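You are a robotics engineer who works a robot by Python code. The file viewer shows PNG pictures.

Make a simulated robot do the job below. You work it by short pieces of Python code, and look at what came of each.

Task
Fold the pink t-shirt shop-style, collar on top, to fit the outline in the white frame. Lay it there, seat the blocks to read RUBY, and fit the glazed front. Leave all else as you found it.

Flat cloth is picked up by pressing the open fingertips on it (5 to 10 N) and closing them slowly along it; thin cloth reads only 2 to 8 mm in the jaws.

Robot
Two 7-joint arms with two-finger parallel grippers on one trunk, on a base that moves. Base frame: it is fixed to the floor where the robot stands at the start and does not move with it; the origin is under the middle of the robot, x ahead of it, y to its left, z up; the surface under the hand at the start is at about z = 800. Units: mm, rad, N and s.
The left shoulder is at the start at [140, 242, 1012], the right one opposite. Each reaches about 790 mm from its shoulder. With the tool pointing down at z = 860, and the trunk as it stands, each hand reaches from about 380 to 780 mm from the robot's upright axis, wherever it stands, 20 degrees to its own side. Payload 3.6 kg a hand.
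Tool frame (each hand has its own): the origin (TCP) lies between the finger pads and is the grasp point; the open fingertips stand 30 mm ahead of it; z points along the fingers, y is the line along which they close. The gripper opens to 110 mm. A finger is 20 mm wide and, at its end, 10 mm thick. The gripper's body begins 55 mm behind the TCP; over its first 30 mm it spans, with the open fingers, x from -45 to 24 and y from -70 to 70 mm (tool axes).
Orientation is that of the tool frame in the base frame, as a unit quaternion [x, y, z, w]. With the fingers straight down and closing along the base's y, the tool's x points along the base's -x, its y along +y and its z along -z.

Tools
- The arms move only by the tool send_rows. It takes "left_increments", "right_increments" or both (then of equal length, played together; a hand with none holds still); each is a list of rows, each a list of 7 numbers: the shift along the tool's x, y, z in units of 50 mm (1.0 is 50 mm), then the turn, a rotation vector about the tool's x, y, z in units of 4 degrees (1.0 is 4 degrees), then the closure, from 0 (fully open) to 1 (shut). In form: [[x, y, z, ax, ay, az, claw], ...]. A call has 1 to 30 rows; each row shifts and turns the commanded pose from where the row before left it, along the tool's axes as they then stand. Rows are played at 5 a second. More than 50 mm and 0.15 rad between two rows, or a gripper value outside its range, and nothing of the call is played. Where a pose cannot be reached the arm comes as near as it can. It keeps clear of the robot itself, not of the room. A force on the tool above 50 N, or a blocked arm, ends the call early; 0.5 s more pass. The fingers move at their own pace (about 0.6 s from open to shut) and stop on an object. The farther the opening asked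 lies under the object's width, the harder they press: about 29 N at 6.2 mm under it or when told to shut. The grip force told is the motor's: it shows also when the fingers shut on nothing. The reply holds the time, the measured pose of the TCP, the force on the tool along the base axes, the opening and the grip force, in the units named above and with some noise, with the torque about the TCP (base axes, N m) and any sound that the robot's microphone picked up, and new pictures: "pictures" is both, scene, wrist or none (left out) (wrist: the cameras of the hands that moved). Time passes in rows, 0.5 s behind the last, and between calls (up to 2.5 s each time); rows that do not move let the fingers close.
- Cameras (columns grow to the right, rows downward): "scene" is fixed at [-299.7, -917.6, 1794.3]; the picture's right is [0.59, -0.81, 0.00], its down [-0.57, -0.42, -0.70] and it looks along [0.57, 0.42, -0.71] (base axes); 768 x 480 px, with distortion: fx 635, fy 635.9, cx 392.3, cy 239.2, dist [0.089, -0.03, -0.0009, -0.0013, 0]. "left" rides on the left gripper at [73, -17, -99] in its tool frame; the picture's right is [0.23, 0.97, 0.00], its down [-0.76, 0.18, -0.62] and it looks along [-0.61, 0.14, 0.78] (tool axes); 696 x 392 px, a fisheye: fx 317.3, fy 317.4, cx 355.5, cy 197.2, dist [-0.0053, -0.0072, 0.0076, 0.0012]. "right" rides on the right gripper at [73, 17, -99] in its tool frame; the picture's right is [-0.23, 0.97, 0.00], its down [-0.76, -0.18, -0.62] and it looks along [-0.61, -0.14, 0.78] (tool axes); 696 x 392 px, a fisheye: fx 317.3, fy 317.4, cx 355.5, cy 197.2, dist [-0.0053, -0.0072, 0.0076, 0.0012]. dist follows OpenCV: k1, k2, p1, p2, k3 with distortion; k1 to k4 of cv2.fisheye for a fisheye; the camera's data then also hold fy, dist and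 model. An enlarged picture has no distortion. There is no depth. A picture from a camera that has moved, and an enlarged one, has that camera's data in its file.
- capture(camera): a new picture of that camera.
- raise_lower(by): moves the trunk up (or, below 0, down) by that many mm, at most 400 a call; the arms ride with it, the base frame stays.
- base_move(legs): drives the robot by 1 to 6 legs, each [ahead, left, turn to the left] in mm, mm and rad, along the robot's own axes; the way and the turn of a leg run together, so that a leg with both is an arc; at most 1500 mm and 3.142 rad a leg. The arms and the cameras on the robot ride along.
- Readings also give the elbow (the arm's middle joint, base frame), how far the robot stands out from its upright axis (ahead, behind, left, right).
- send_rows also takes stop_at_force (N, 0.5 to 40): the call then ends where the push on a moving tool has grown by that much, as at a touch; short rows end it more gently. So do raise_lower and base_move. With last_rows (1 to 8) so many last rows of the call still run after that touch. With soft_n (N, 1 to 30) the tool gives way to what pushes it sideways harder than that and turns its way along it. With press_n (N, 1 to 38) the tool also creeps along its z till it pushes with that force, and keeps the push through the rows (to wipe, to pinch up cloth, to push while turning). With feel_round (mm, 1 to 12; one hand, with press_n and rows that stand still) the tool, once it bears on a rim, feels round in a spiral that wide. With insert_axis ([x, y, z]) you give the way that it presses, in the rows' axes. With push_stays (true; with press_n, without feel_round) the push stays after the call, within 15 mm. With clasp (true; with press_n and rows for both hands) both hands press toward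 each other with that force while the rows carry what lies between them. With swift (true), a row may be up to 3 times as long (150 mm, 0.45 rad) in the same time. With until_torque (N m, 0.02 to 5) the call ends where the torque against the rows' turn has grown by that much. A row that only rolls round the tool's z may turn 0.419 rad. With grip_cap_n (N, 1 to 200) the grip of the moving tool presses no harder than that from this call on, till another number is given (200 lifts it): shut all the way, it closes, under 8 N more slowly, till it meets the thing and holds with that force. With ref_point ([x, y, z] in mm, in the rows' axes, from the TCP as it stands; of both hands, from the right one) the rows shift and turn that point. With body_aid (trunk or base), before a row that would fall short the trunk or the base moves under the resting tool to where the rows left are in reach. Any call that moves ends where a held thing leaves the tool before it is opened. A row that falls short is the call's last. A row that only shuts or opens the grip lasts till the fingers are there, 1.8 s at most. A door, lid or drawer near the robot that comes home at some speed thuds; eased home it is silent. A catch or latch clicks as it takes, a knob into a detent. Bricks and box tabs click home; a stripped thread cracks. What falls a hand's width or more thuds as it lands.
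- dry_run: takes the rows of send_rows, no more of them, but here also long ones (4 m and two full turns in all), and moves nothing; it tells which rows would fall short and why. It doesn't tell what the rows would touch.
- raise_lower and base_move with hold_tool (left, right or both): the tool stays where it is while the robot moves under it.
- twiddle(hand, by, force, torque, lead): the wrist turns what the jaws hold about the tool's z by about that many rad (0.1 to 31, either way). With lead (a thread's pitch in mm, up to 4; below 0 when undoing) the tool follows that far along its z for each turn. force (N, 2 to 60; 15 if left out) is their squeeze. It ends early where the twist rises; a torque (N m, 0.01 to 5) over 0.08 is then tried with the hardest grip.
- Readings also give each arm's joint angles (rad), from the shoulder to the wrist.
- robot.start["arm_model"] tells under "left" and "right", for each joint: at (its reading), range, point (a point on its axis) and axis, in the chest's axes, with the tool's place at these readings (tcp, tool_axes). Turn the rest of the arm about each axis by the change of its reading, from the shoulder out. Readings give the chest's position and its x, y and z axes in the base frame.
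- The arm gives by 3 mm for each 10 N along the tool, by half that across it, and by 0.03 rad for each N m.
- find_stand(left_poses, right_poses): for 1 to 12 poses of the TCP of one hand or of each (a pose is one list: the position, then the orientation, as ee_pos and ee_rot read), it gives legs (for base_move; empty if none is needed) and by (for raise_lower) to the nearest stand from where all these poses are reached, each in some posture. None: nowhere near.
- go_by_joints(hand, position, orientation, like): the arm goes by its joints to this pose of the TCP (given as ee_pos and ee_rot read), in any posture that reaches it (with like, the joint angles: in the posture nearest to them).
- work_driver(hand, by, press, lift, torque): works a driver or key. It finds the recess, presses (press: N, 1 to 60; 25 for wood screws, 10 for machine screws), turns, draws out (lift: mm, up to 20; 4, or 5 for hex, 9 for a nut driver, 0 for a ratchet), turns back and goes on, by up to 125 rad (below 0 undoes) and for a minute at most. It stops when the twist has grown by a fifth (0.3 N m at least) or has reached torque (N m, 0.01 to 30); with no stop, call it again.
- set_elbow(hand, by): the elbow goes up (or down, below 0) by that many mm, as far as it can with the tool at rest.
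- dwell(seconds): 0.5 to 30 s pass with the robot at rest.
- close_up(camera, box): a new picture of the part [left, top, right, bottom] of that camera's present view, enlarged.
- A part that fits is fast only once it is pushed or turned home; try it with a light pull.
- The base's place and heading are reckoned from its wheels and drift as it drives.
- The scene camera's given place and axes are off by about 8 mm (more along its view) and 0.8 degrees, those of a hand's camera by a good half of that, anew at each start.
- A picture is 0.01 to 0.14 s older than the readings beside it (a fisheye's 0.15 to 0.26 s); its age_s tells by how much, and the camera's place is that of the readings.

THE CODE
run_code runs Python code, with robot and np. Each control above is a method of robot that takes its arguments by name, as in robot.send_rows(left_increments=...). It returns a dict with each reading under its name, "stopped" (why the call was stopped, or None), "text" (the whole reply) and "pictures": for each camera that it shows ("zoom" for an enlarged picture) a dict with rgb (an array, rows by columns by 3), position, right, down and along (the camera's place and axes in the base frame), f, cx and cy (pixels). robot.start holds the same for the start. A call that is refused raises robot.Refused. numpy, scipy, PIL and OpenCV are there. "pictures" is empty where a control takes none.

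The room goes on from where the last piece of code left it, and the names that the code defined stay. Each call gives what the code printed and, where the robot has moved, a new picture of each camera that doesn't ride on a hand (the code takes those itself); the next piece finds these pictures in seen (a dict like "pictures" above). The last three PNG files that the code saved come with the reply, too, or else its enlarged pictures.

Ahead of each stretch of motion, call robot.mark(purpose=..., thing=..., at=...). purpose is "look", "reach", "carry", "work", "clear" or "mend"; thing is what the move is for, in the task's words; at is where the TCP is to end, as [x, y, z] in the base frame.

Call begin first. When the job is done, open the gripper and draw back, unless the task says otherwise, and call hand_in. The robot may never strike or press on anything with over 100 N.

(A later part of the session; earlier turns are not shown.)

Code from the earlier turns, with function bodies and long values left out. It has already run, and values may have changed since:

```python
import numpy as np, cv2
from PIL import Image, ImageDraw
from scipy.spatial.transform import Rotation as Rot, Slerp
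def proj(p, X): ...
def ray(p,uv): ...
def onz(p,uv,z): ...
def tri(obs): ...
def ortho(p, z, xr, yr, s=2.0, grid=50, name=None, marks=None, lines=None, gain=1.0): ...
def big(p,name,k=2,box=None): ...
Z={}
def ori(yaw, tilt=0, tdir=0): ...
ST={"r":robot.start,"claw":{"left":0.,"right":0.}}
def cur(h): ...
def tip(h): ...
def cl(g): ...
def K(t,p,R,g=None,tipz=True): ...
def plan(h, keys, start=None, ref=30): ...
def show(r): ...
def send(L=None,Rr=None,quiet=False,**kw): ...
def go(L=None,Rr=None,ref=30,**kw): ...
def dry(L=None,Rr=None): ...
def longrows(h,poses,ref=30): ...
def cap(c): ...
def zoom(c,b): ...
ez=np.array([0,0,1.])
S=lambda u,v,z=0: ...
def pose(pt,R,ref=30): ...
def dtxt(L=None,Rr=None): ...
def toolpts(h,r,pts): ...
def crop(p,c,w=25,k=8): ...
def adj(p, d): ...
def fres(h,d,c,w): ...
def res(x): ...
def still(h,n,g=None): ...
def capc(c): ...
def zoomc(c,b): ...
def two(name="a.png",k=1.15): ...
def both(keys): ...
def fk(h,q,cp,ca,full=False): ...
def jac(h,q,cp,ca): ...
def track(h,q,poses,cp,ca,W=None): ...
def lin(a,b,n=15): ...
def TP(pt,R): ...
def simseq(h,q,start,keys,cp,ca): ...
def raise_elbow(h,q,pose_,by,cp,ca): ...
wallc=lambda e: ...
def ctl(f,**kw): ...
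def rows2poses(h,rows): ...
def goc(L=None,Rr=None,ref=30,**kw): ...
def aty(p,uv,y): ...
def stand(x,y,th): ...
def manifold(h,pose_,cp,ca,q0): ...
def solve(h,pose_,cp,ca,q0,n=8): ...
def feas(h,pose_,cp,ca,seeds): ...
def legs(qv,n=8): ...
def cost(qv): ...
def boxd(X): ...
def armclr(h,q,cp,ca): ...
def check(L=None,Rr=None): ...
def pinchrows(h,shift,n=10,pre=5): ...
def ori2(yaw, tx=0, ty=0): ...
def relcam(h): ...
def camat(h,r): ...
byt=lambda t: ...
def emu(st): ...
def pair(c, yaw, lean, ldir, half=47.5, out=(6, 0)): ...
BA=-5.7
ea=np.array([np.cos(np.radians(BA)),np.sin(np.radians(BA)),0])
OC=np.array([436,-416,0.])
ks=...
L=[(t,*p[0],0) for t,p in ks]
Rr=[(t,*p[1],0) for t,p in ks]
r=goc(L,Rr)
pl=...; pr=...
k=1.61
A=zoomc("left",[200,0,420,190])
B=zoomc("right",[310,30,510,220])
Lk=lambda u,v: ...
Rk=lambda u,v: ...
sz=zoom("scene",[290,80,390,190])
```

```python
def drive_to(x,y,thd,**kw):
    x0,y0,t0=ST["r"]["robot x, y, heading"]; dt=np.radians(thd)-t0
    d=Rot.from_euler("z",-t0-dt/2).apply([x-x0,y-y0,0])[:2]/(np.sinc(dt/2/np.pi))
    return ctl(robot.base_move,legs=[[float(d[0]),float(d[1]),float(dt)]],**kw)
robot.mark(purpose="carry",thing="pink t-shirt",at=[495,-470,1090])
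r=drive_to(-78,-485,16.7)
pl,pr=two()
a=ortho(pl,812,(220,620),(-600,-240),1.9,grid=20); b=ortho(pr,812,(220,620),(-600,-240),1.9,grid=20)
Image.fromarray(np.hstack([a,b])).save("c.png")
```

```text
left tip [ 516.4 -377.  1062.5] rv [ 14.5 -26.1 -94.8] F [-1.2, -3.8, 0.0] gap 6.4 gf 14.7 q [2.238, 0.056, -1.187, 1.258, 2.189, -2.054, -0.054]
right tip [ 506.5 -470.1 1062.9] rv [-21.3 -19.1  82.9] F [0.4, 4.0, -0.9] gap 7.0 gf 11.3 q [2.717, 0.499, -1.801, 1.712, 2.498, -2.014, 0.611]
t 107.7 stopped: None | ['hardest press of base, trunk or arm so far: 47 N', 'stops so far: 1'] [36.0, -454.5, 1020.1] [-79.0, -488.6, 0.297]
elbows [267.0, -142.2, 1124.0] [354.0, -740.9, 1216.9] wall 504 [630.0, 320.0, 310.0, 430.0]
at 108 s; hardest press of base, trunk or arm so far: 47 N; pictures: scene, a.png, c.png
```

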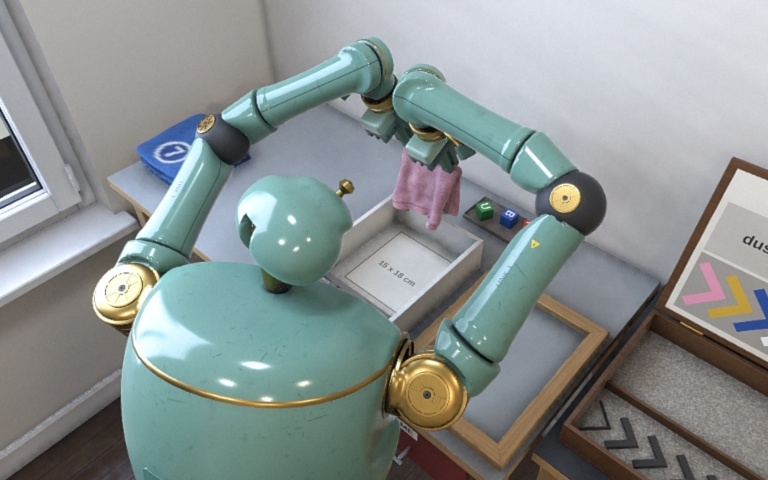

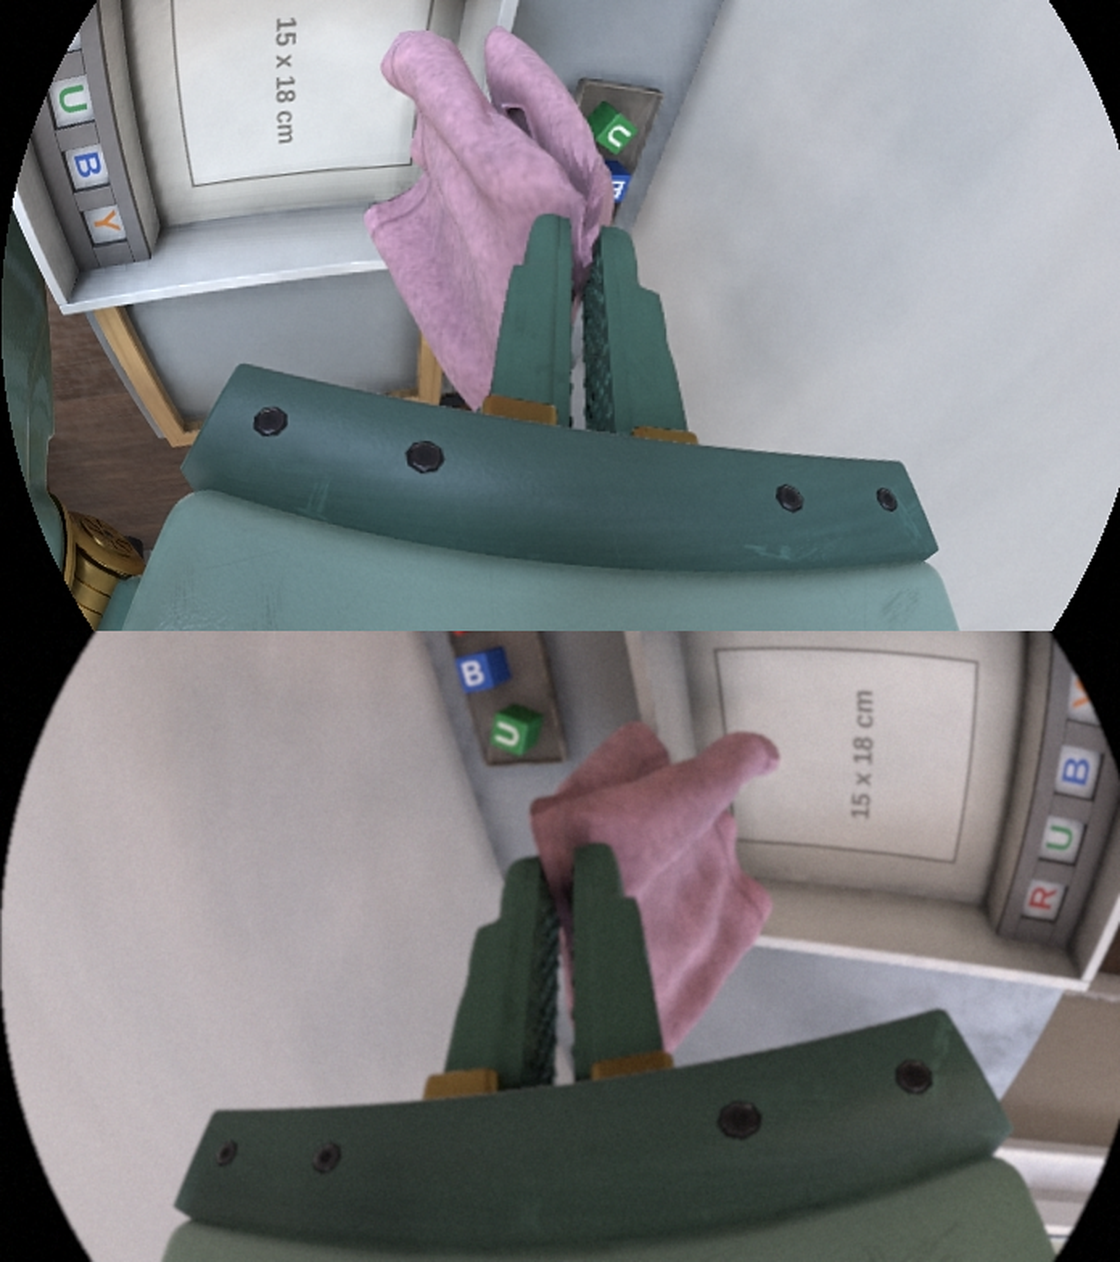

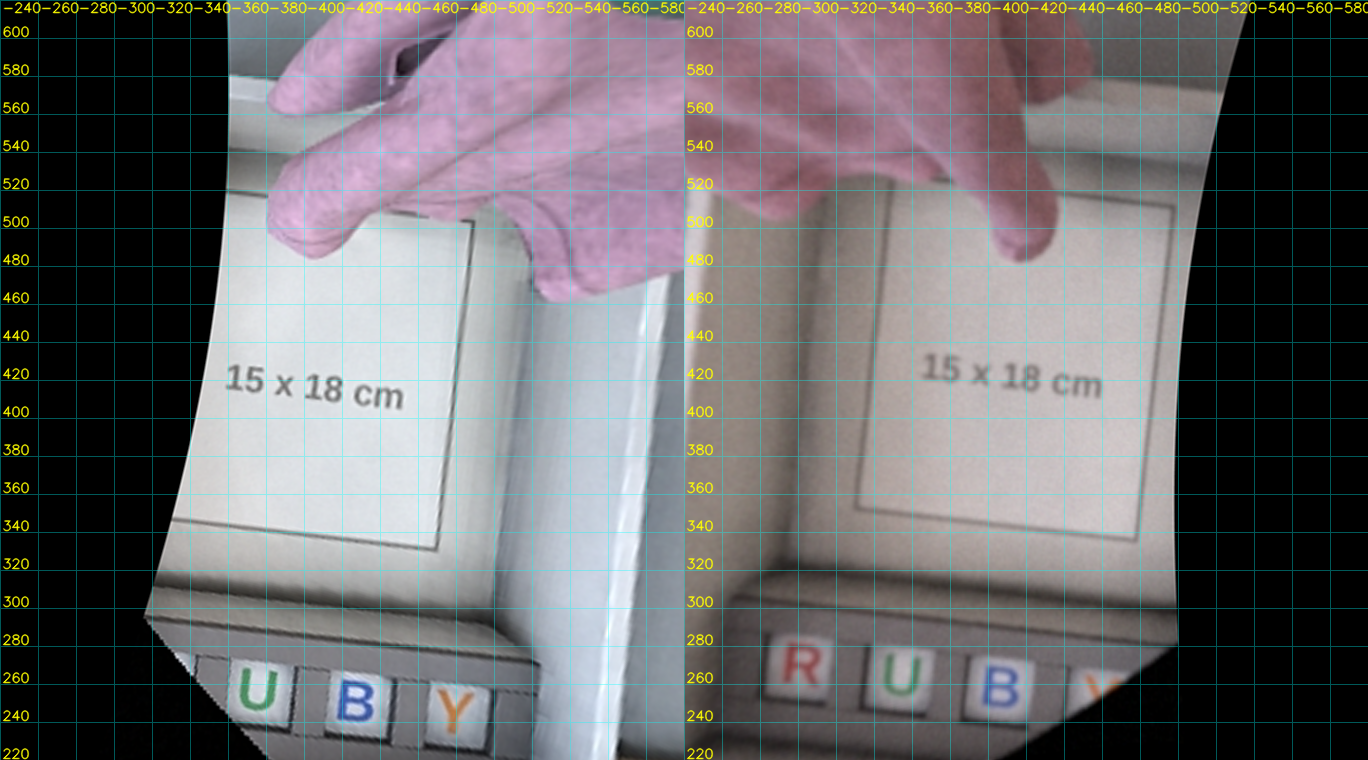

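```python
BA=-6.3; ea=np.array([np.cos(np.radians(BA)),np.sin(np.radians(BA)),0]); eb=np.array([-ea[1],ea[0],0])
OC=np.array([429,-410,0.]); BOXC=np.array([385.,-405.]); BOXA=np.radians(BA)
def lay(keys):
    L=[];Rr=[]
    for t,a,z,lean,g in keys:
        p=pair(OC+ea*a+ez*z,-90+BA,lean,BA,half=46)
        L.append((t,p[0][0]-ea*1.5,p[0][1],g)); Rr.append((t,p[1][0]+ea*1.5,p[1][1],g))
    return L,Rr
robot.mark(purpose="carry",thing="pink t-shirt",at=[490,-463,1005])
r=goc(*lay([(7,172,1055,32,0),(12,183,993,30,0),(21,85,980,26,0)]))
if r:
    pl,pr=two()
    big(zoom("scene",[330,110,520,300]),"b.png",1.6)
```

```text
every row is in reach
  left wall 477 box 129 elbow zmin 1066 end [ 275.1 -116.4 1069. ] q [2.06, 0.13, -1.23, 1.47, 2.0, -1.94, -0.05] err 0
  right wall 1078 box 173 elbow zmin 1153 end [ 381.3 -742.2 1179.9] q [2.56, 0.53, -1.82, 1.87, 2.28, -1.88, 0.7] err 0
left tip [ 517.4 -373.2  980.1] rv [ 14.6 -26.5 -95.9] F [-0.3, -1.6, -0.2] gap 6.4 gf 14.7 q [2.051, 0.129, -1.218, 1.471, 2.0, -1.941, -0.045]
right tip [ 510.  -464.   980.1] rv [-21.2 -19.2  82.3] F [0.0, 2.3, -0.4] gap 6.7 gf 11.7 q [2.566, 0.531, -1.822, 1.878, 2.276, -1.881, 0.705]
t 112.4 stopped: None | ["left joints allow a turn about the tool's z of: [3.316, -2.443]", "right joints allow a turn about the tool's z of: [2.618, -4.363]", 'hardest press of base, trunk or arm so far: 47 N', 'stops so far: 1'] [36.4, -453.9, 1020.0] [-79.0, -488.3, 0.297]
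at 113 s; hardest press of base, trunk or arm so far: 47 N; pictures: scene, a.png, b.png
```

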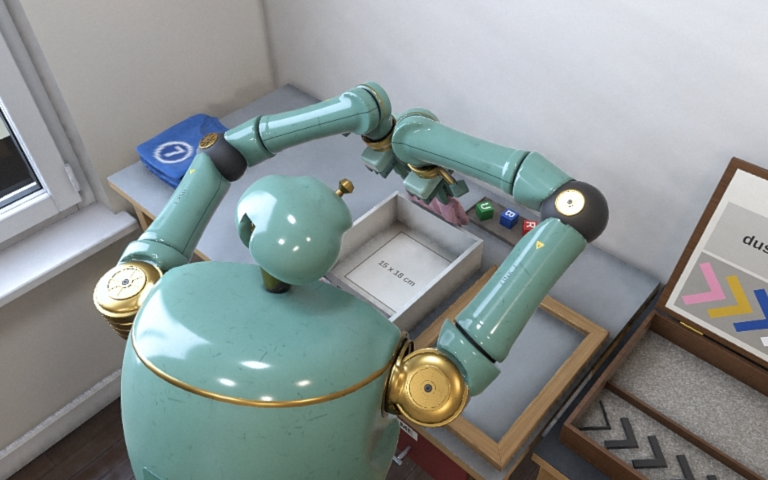

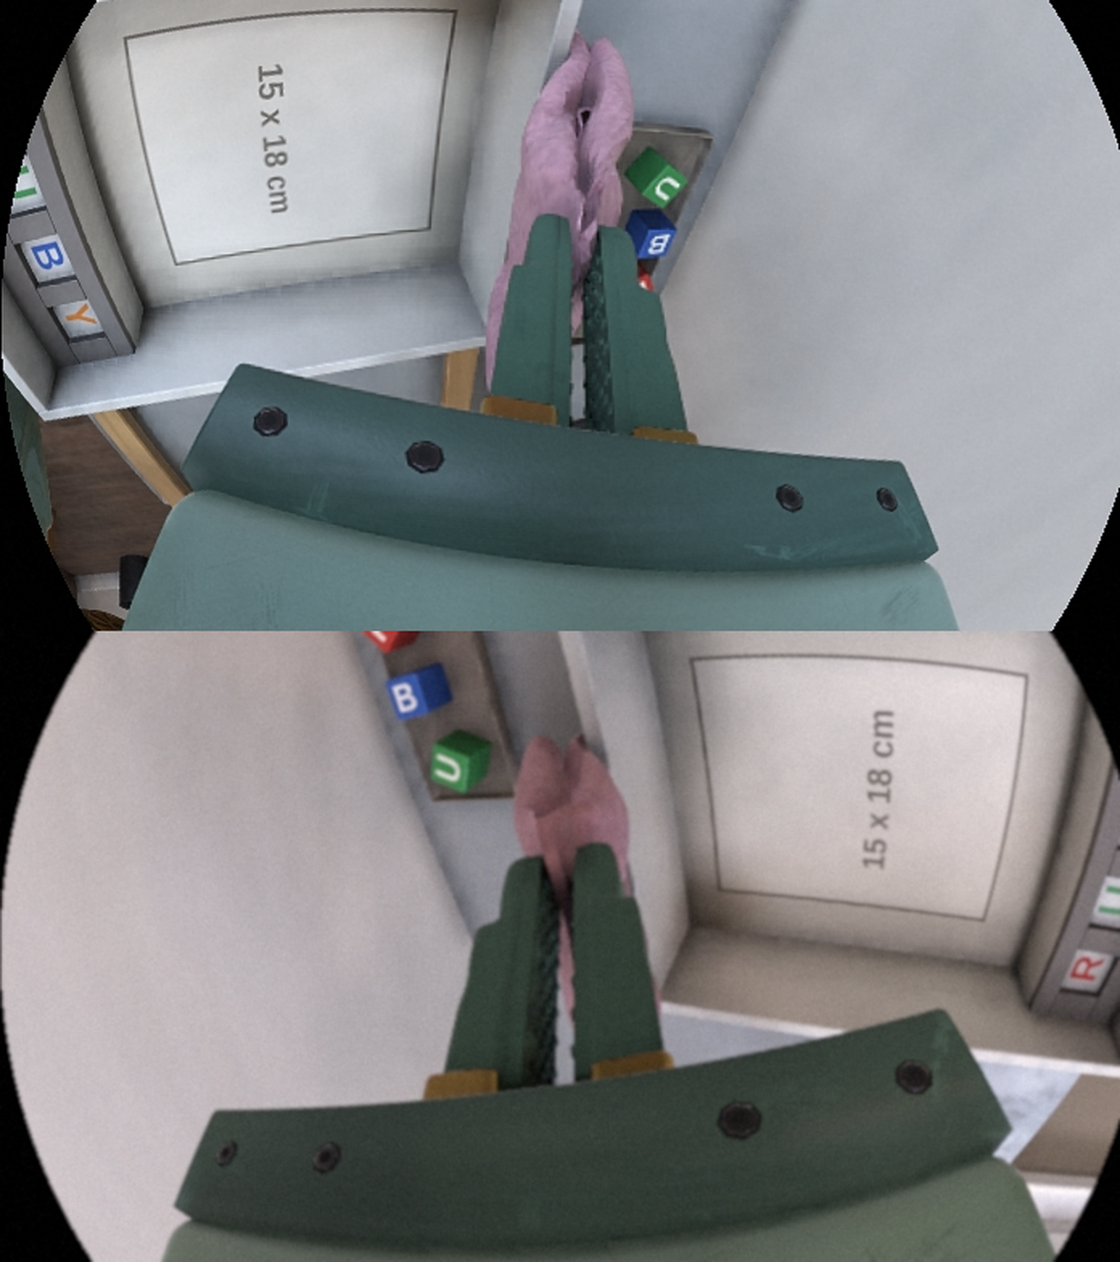

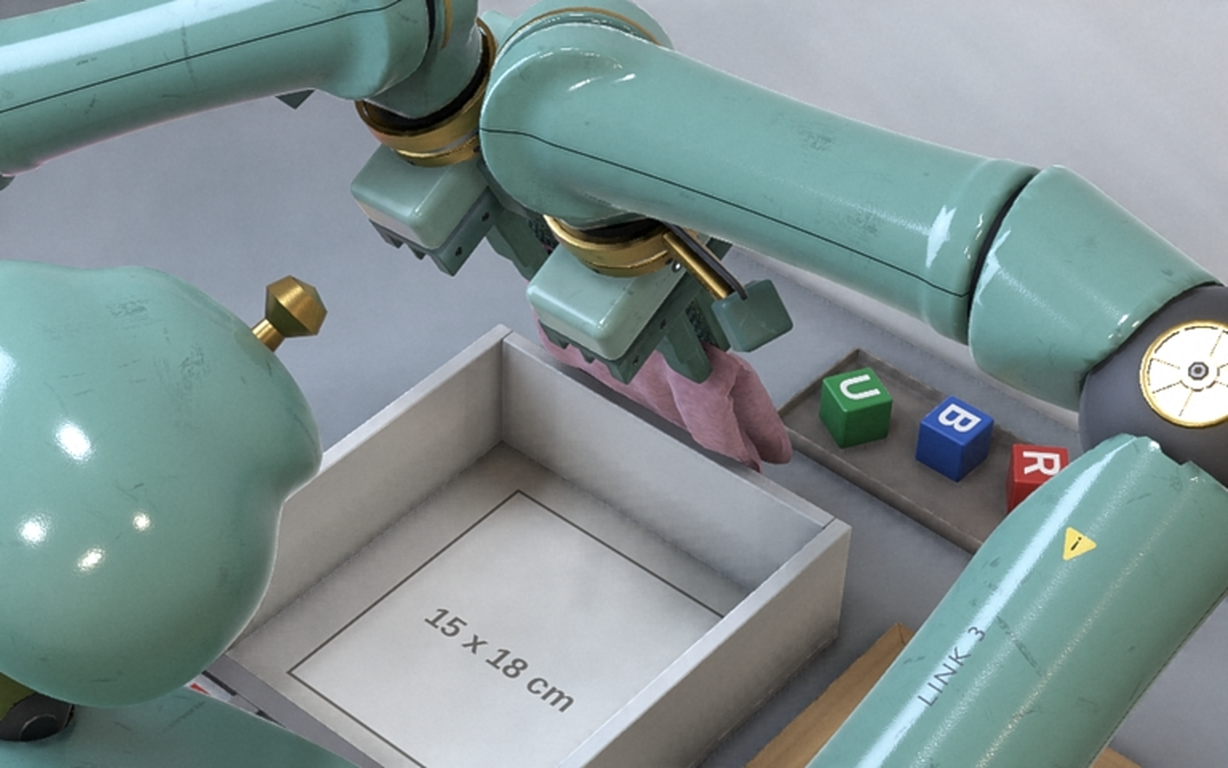

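```python
k=1.61
V1={"left":pl,"right":pr}
for h,p,pts,off in (("left",pl,[(125,39),(176,265),(430,229),(455,11)],0),("right",pr,[(985,920),(1028,675),(691,659),(720,890)],631)):
    for z in (806,810):
        c=np.array([onz(p,((u+.5)/k-.5,(v-off+.5)/k-.5),z) for u,v in pts])
        print(h,z,c.mean(0),[np.linalg.norm(c[i]-c[i-1]).round(1) for i in range(4)],np.degrees(np.arctan2(*((c[2]+c[3]-c[0]-c[1])[1::-1]))).round(2))
Z["blkL"]=zoomc("left",[370,70,460,190]); Z["blkR"]=zoomc("right",[220,0,330,115])
Image.fromarray(np.hstack([Z["blkL"]["rgb"],Z["blkR"]["rgb"]])).save("b.png")
a,b=lay([(6,35,958,26,0),(12,-12,912,25,0),(17,-45,866,24,0),(23,-61,830,23,0)])
print(check(plan("left",a)[0],plan("right",b)[0]))
```

```text
left 806 [ 424.4 -409.5  806. ] [np.float64(177.2), np.float64(148.7), np.float64(177.1), np.float64(148.1)] -6.43
left 810 [ 424.8 -407.5  810. ] [np.float64(174.6), np.float64(146.6), np.float64(174.5), np.float64(146.0)] -6.43
right 806 [ 429.4 -411.1  806. ] [np.float64(180.5), np.float64(151.2), np.float64(180.9), np.float64(151.5)] -6.31
right 810 [ 429.4 -412.8  810. ] [np.float64(177.9), np.float64(149.0), np.float64(178.3), np.float64(149.3)] -6.31
every row is in reach
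  left wall 406 box 81 elbow zmin 991 end [243.2 -42.3 990.7] q [1.82, 0.39, -1.42, 2.2, 1.79, -1.86, 0.38] err 0
  right wall 1019 box 91 elbow zmin 1157 end [ 401.7 -670.4 1157.3] q [2.44, 0.32, -1.95, 2.35, 2.01, -1.65, 1.3] err 0
True
at 113 s; hardest press of base, trunk or arm so far: 47 N; pictures: scene, b.png
```

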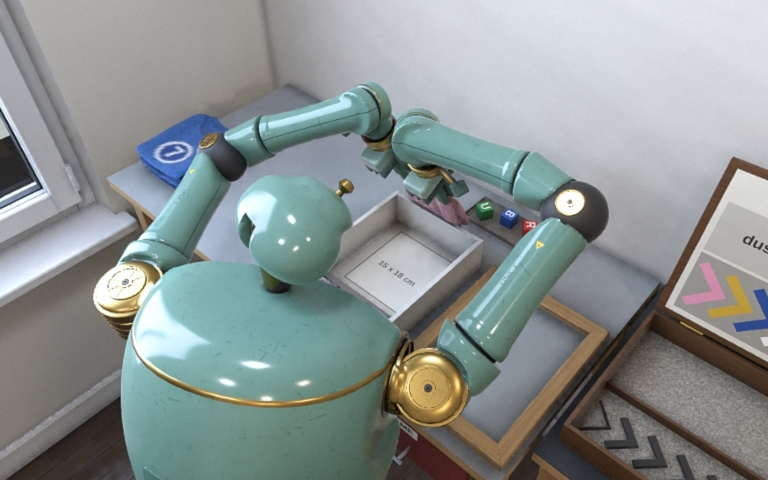

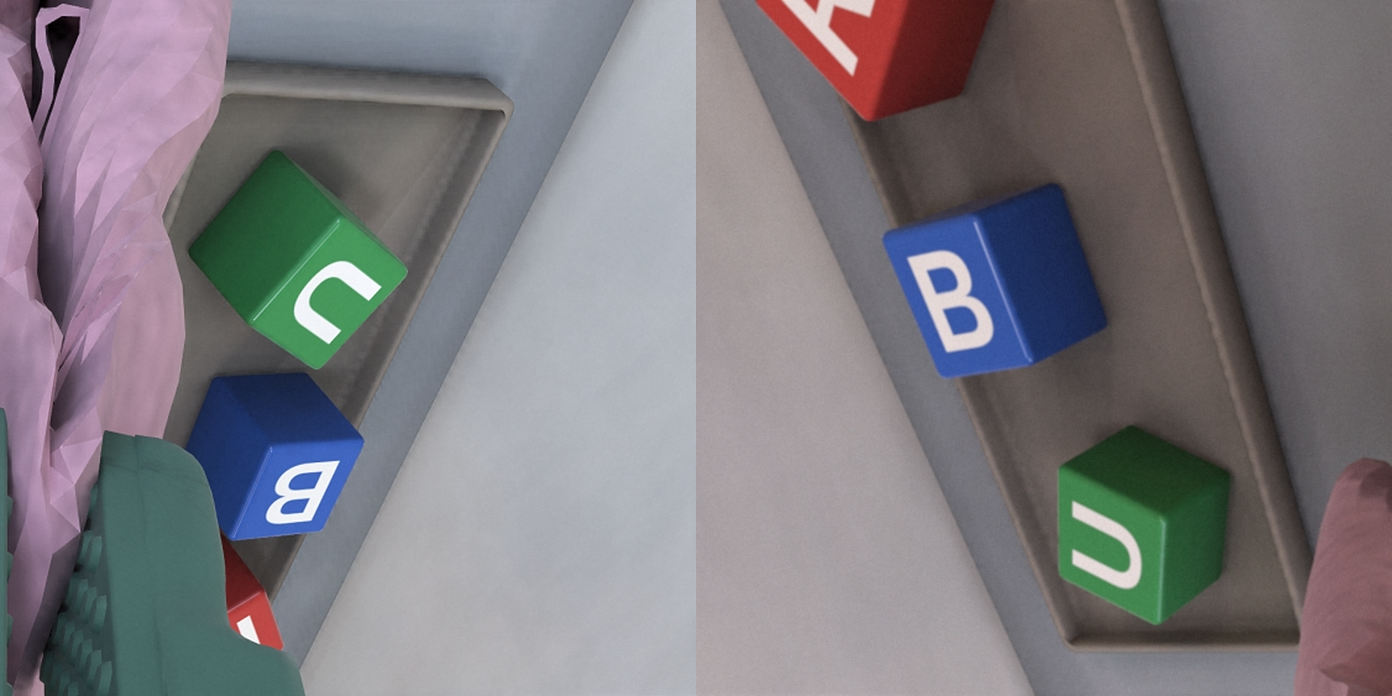

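```python
OC=np.array([427,-411,0.])
robot.mark(purpose="carry",thing="pink t-shirt",at=[350,-450,858])
r=goc(*lay([(6,35,958,26,0),(12,-12,912,25,0),(17,-44,866,24,0),(23,-59,831,23,0)]))
if r:
    pl,pr=two()
    a=ortho(pl,815,(300,560),(-530,-290),2.8,grid=20); b=ortho(pr,815,(300,560),(-530,-290),2.8,grid=20)
    Image.fromarray(np.hstack([a,b])).save("c.png")
    big(zoom("scene",[330,170,490,320]),"b.png",1.6)
```

```text
every row is in reach
  left wall 407 box 82 elbow zmin 992 end [244.  -43.3 991.9] q [1.82, 0.39, -1.42, 2.2, 1.79, -1.86, 0.38] err 0
  right wall 1020 box 92 elbow zmin 1158 end [ 401.4 -671.9 1158. ] q [2.44, 0.32, -1.94, 2.35, 2.01, -1.65, 1.3] err 0
left tip [ 370.6 -358.7  831.9] rv [ 12.1 -23.5 -96. ] F [-1.0, -2.3, 0.7] gap 6.4 gf 14.0 q [1.854, 0.389, -1.443, 2.201, 1.796, -1.831, 0.382]
right tip [ 364.4 -450.   831.7] rv [-18.7 -17.   82.5] F [0.3, 2.9, 0.9] gap 6.7 gf 11.4 q [2.456, 0.316, -1.953, 2.353, 2.007, -1.627, 1.299]
t 117.7 stopped: None | ["left joints allow a turn about the tool's z of: [3.142, -2.618]", "right joints allow a turn about the tool's z of: [1.92, -4.887]", 'hardest press of base, trunk or arm so far: 47 N', 'stops so far: 1'] [36.1, -453.8, 1020.1] [-79.0, -488.3, 0.297]
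at 118 s; hardest press of base, trunk or arm so far: 47 N; pictures: scene, a.png, c.png, b.png
```

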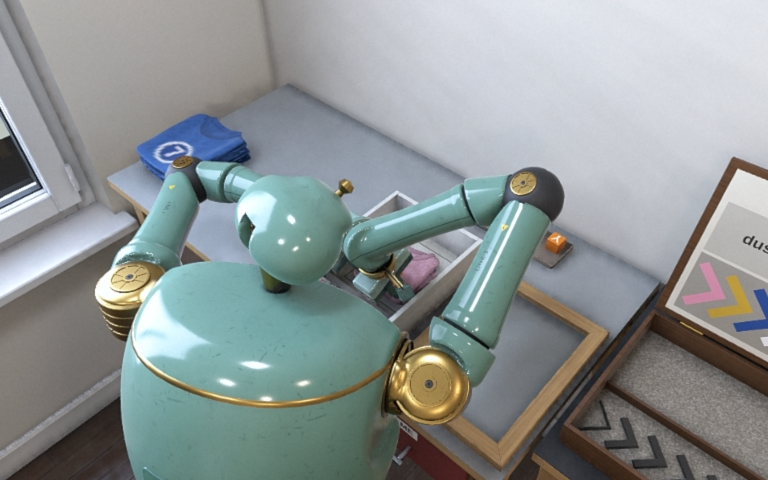

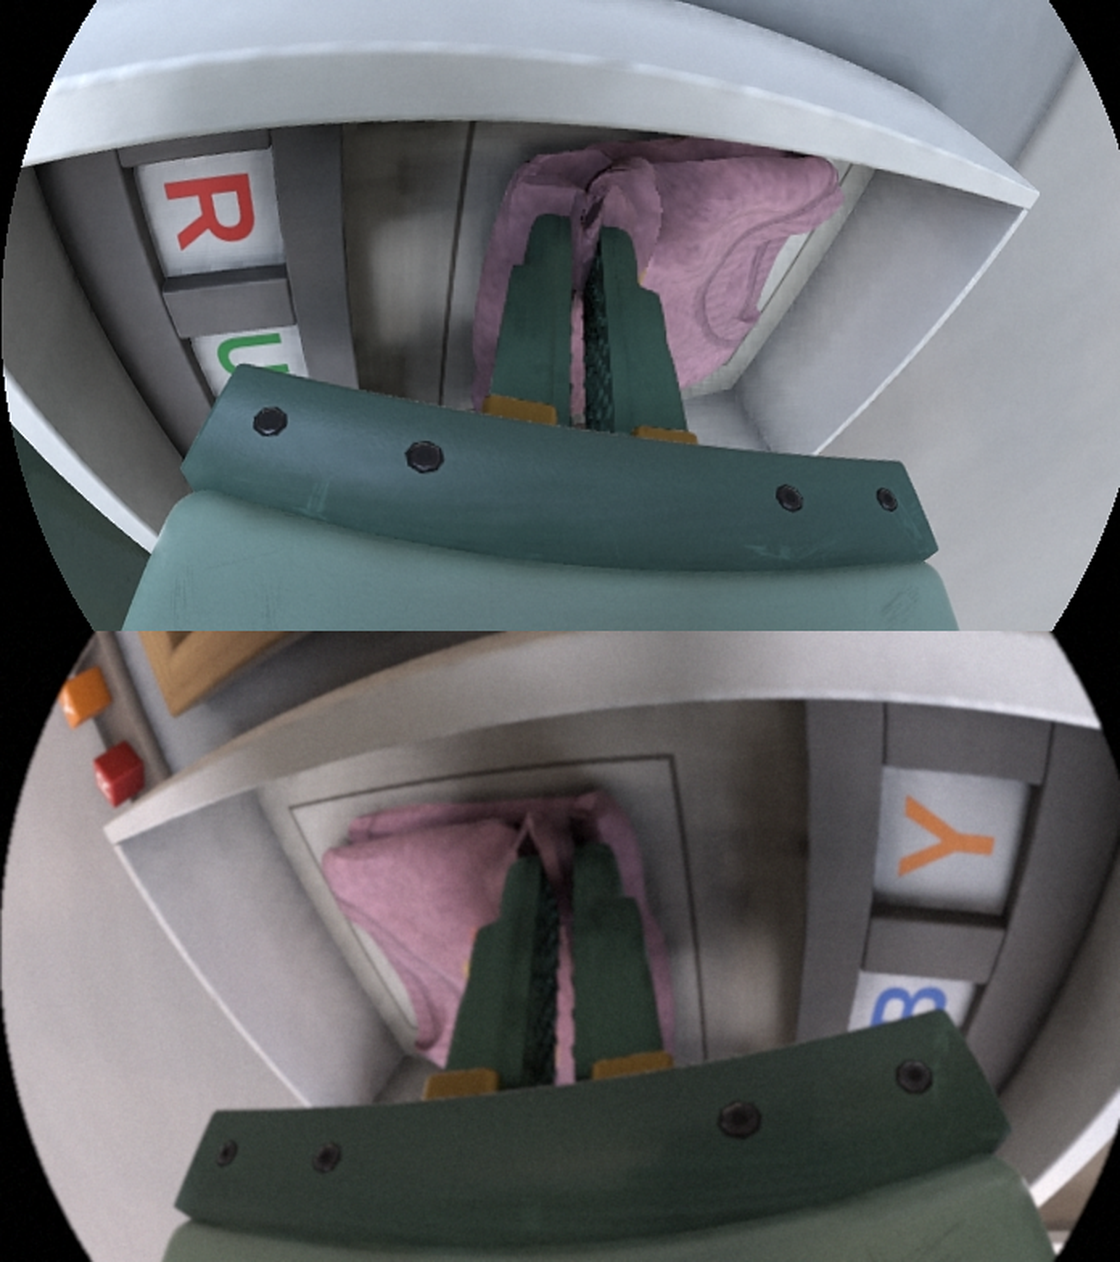

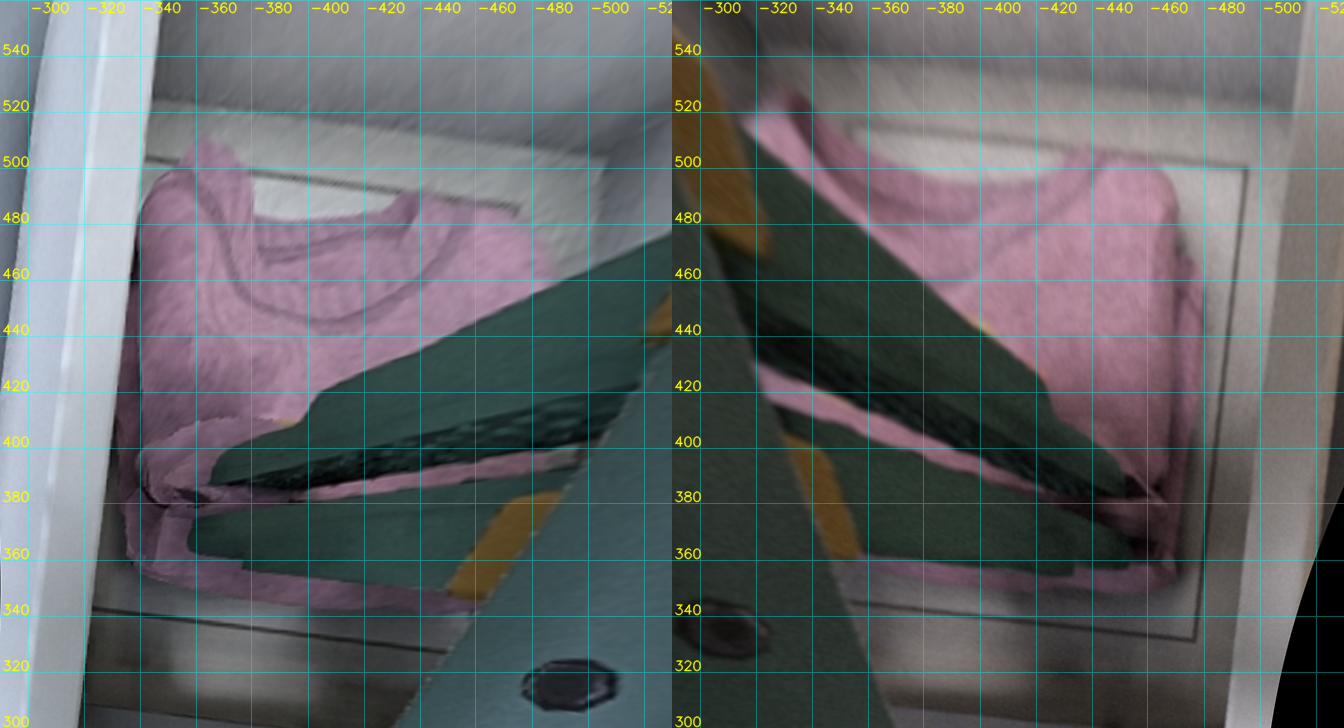

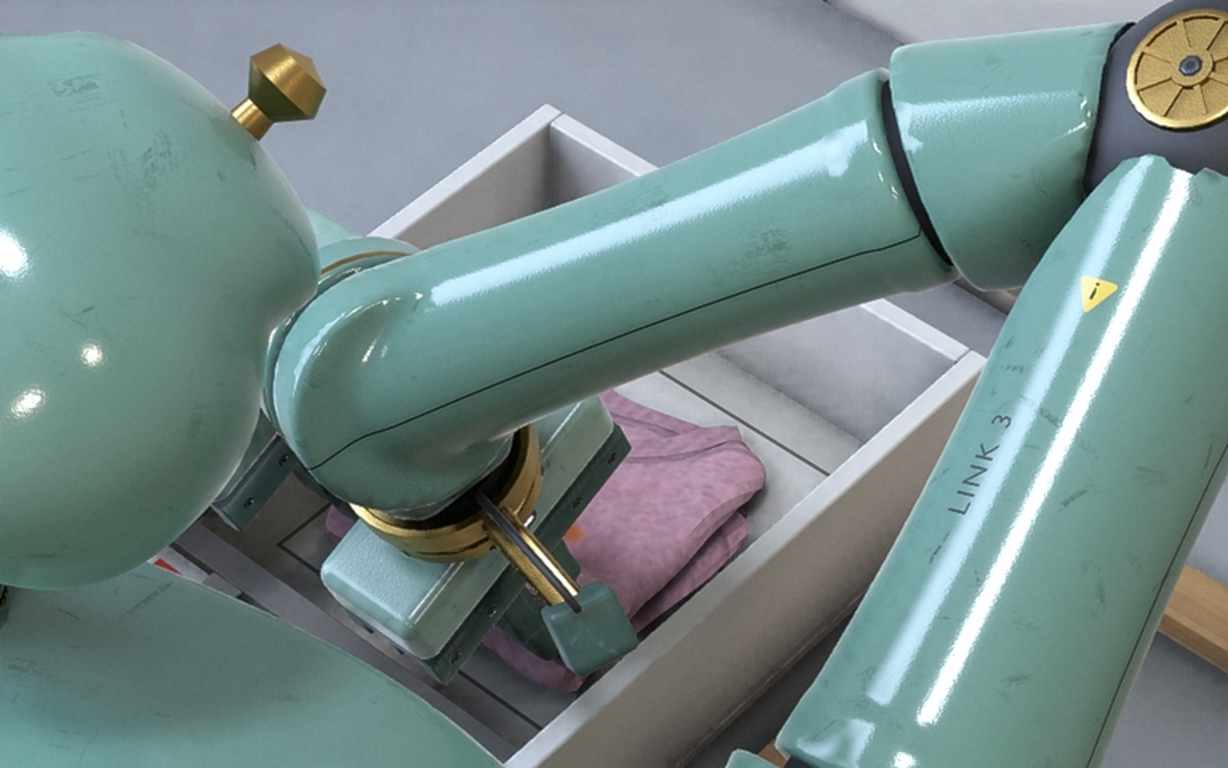

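```python
A=zoomc("left",[270,60,560,270]); B=zoomc("right",[170,60,450,290])
Image.fromarray(np.hstack([A["rgb"],B["rgb"]])).resize((1740,870),Image.LANCZOS).save("a.png")
k=1.61
Lk=lambda u,v:(pl,(u/k,v/k)); Rk=lambda u,v:(pr,(u/k,(v-631)/k))
ab=lambda X:np.array([(X-OC)@ea,(X-OC)@eb,X[2]])
for n,o in [("left tip",[Lk(843,201),Rk(418,1043)]),("right tip",[Lk(757,319),Rk(340,908)])]:
    X,e=tri(o); print(n,ab(X),e)
print("right cam: line corners",[ab(onz(*Rk(u,v),806)) for u,v in [(290,806),(671,757)]],"right edge",[ab(onz(*Rk(u,v),812)) for u,v in [(355,822),(450,803),(595,792),(640,850),(672,1000)]])
print("left cam: line",[ab(onz(*Lk(u,v),806)) for u,v in [(473,125),(441,400),(850,170),(728,362)]],"left edge",[ab(onz(*Lk(u,v),815)) for u,v in [(530,160),(600,146),(690,139),(820,157),(480,260)]])
```

```text
left tip [ 63.6  62.7 825.7] [1.8, 1.8]
right tip [ 71.9 -22.8 816.5] [4.0, 4.0]
right cam: line corners [array([ 95. , -73.1, 806. ]), array([-85.5, -72.1, 806. ])] right edge [array([ 43.9, -62.2, 812. ]), array([ -9.4, -65.1, 812. ]), array([-63.2, -64.9, 812. ]), array([-73.4, -45.4, 812. ]), array([-75.9,  18.2, 812. ])]
left cam: line [array([-90.8,  72.7, 806. ]), array([-92.5, -59.2, 806. ]), array([ 84.5,  69.1, 806. ]), array([ 80.5, -69.7, 806. ])] left edge [array([-75.1,  66.2, 815. ]), array([-54.2,  71.6, 815. ]), array([-22.9,  76.6, 815. ]), array([ 44.9,  77.1, 815. ]), array([-85.2,  29.6, 815. ])]
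at 118 s; hardest press of base, trunk or arm so far: 47 N; pictures: a.png
```

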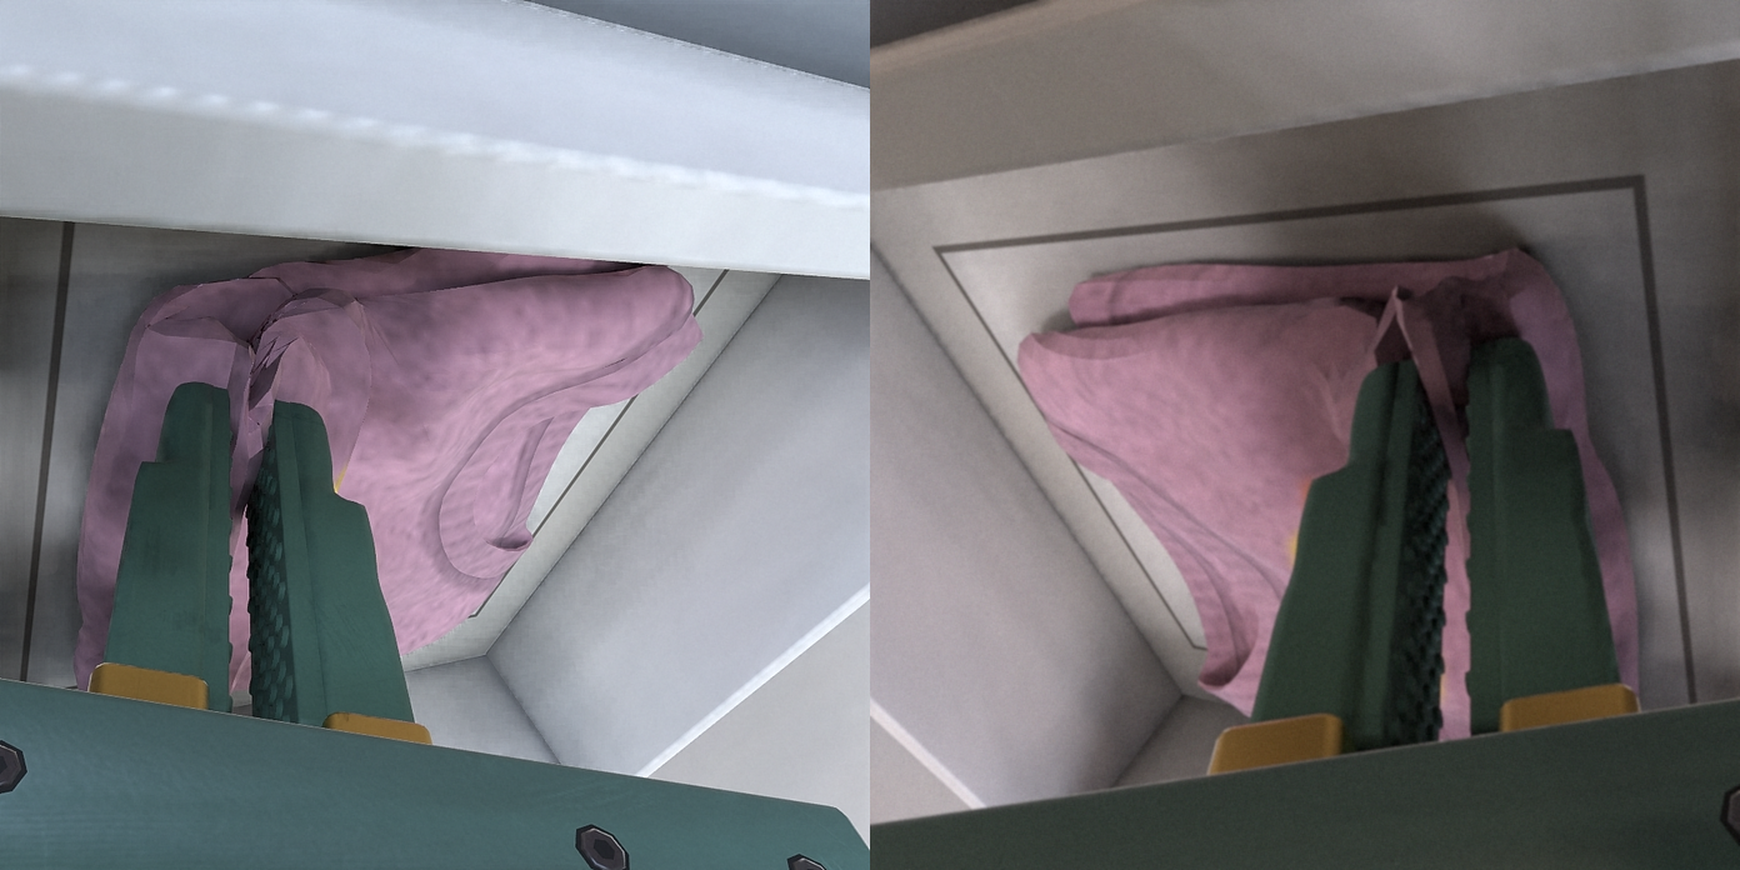

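```python
OC=np.array([427,-411,0.])-eb*4
robot.mark(purpose="mend",thing="pink t-shirt",at=[590,-480,1018])
r=goc(*lay([(6,5,915,25,0),(12,85,1035,28,0),(18,174,1050,32,0),(23,183,990,30,0),(30,90,975,26,0)]))
if r:
    pl,pr=two()
    big(zoom("scene",[330,110,520,300]),"b.png",1.6)
```

```text
every row is in reach
  left wall 408 box 88 elbow zmin 1002 end [ 276.8 -120.3 1068.6] q [2.06, 0.11, -1.24, 1.45, 1.99, -1.91, -0.05] err 0
  right wall 1023 box 97 elbow zmin 1155 end [ 380.8 -747.3 1178.8] q [2.57, 0.55, -1.84, 1.89, 2.26, -1.86, 0.69] err 0
left tip [ 519.2 -378.5  974.7] rv [ 15.  -26.6 -95.5] F [-0.4, -2.9, -0.1] gap 6.4 gf 13.9 q [2.059, 0.12, -1.244, 1.47, 1.984, -1.913, -0.042]
right tip [ 514.  -471.2  973.4] rv [-21.5 -18.8  81.9] F [0.2, 2.8, -0.3] gap 6.7 gf 11.1 q [2.564, 0.548, -1.838, 1.888, 2.264, -1.874, 0.7]
t 124.0 stopped: None | ["left joints allow a turn about the tool's z of: [2.967, -2.443]", "right joints allow a turn about the tool's z of: [2.618, -4.363]", 'hardest press of base, trunk or arm so far: 47 N', 'stops so far: 1'] [36.9, -453.9, 1019.1] [-79.0, -488.3, 0.297]
at 124 s; hardest press of base, trunk or arm so far: 47 N; pictures: scene, a.png, b.png
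```

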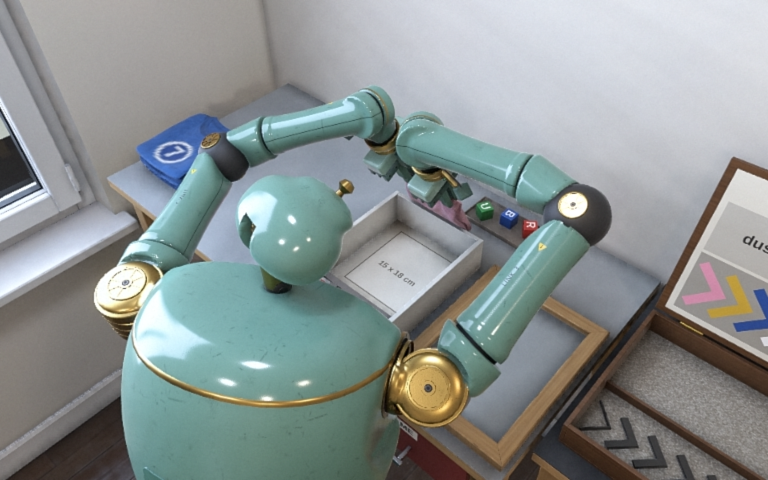

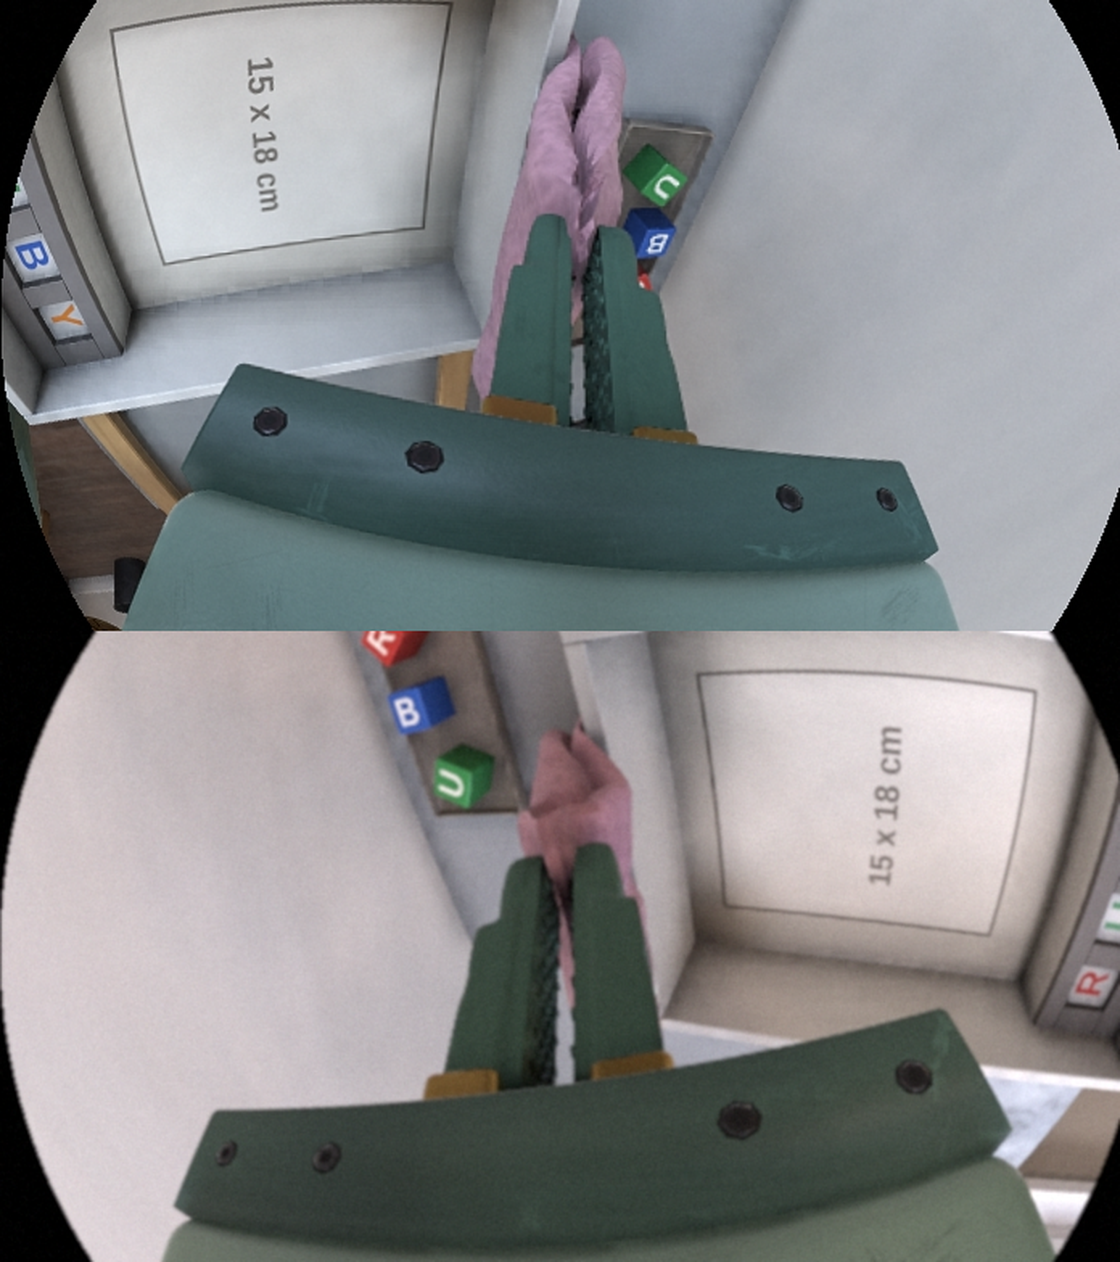

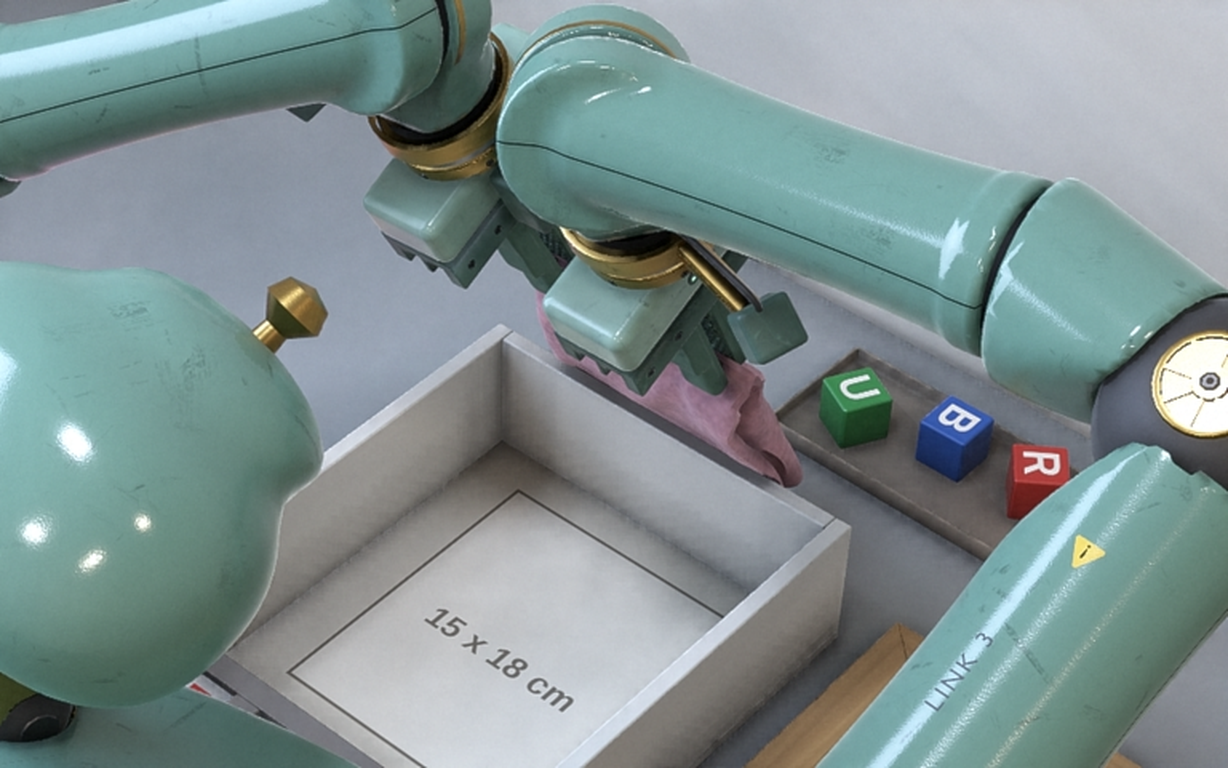

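```python
robot.mark(purpose="carry",thing="pink t-shirt",at=[350,-454,852])
r=goc(*lay([(5,50,950,26,0),(10,22,903,26,0),(14,14,862,26,0),(18,0,833,26,0),(22,-30,826,26,0),(28,-59,825,26,0)]))
if r:
    pl,pr=two()
    A=zoomc("left",[270,60,560,270]); B=zoomc("right",[170,60,450,290])
    Image.fromarray(np.hstack([A["rgb"],B["rgb"]])).resize((1740,870),Image.LANCZOS).save("a.png")
    a=ortho(pl,815,(300,560),(-530,-290),2.8,grid=20); b=ortho(pr,815,(300,560),(-530,-290),2.8,grid=20)
    Image.fromarray(np.hstack([a,b])).save("c.png")
    big(zoom("scene",[330,170,490,320]),"b.png",1.6)
```

```text
every row is in reach
  left wall 408 box 72 elbow zmin 982 end [244.5 -43.7 987.6] q [1.82, 0.39, -1.45, 2.24, 1.7, -1.84, 0.41] err 0
  right wall 1011 box 82 elbow zmin 1139 end [ 401.9 -663.1 1156.3] q [2.44, 0.29, -1.96, 2.38, 1.97, -1.68, 1.39] err 0
left tip [ 371.1 -363.2  825.6] rv [ 14.1 -26.3 -95.7] F [-0.4, -2.5, 0.7] gap 6.4 gf 14.1 q [1.815, 0.387, -1.452, 2.236, 1.703, -1.833, 0.408]
right tip [ 362.3 -454.4  826.4] rv [-20.9 -19.1  82.3] F [0.7, 3.1, 0.1] gap 7.0 gf 11.0 q [2.431, 0.297, -1.957, 2.389, 1.967, -1.681, 1.388]
t 130.3 stopped: None | ["left joints allow a turn about the tool's z of: [3.491, -2.618]", "right joints allow a turn about the tool's z of: [1.745, -4.887]", 'hardest press of base, trunk or arm so far: 47 N', 'stops so far: 1'] [35.7, -454.1, 1020.9] [-79.0, -488.3, 0.297]
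at 130 s; hardest press of base, trunk or arm so far: 47 N; pictures: scene, a.png, c.png, b.png
```

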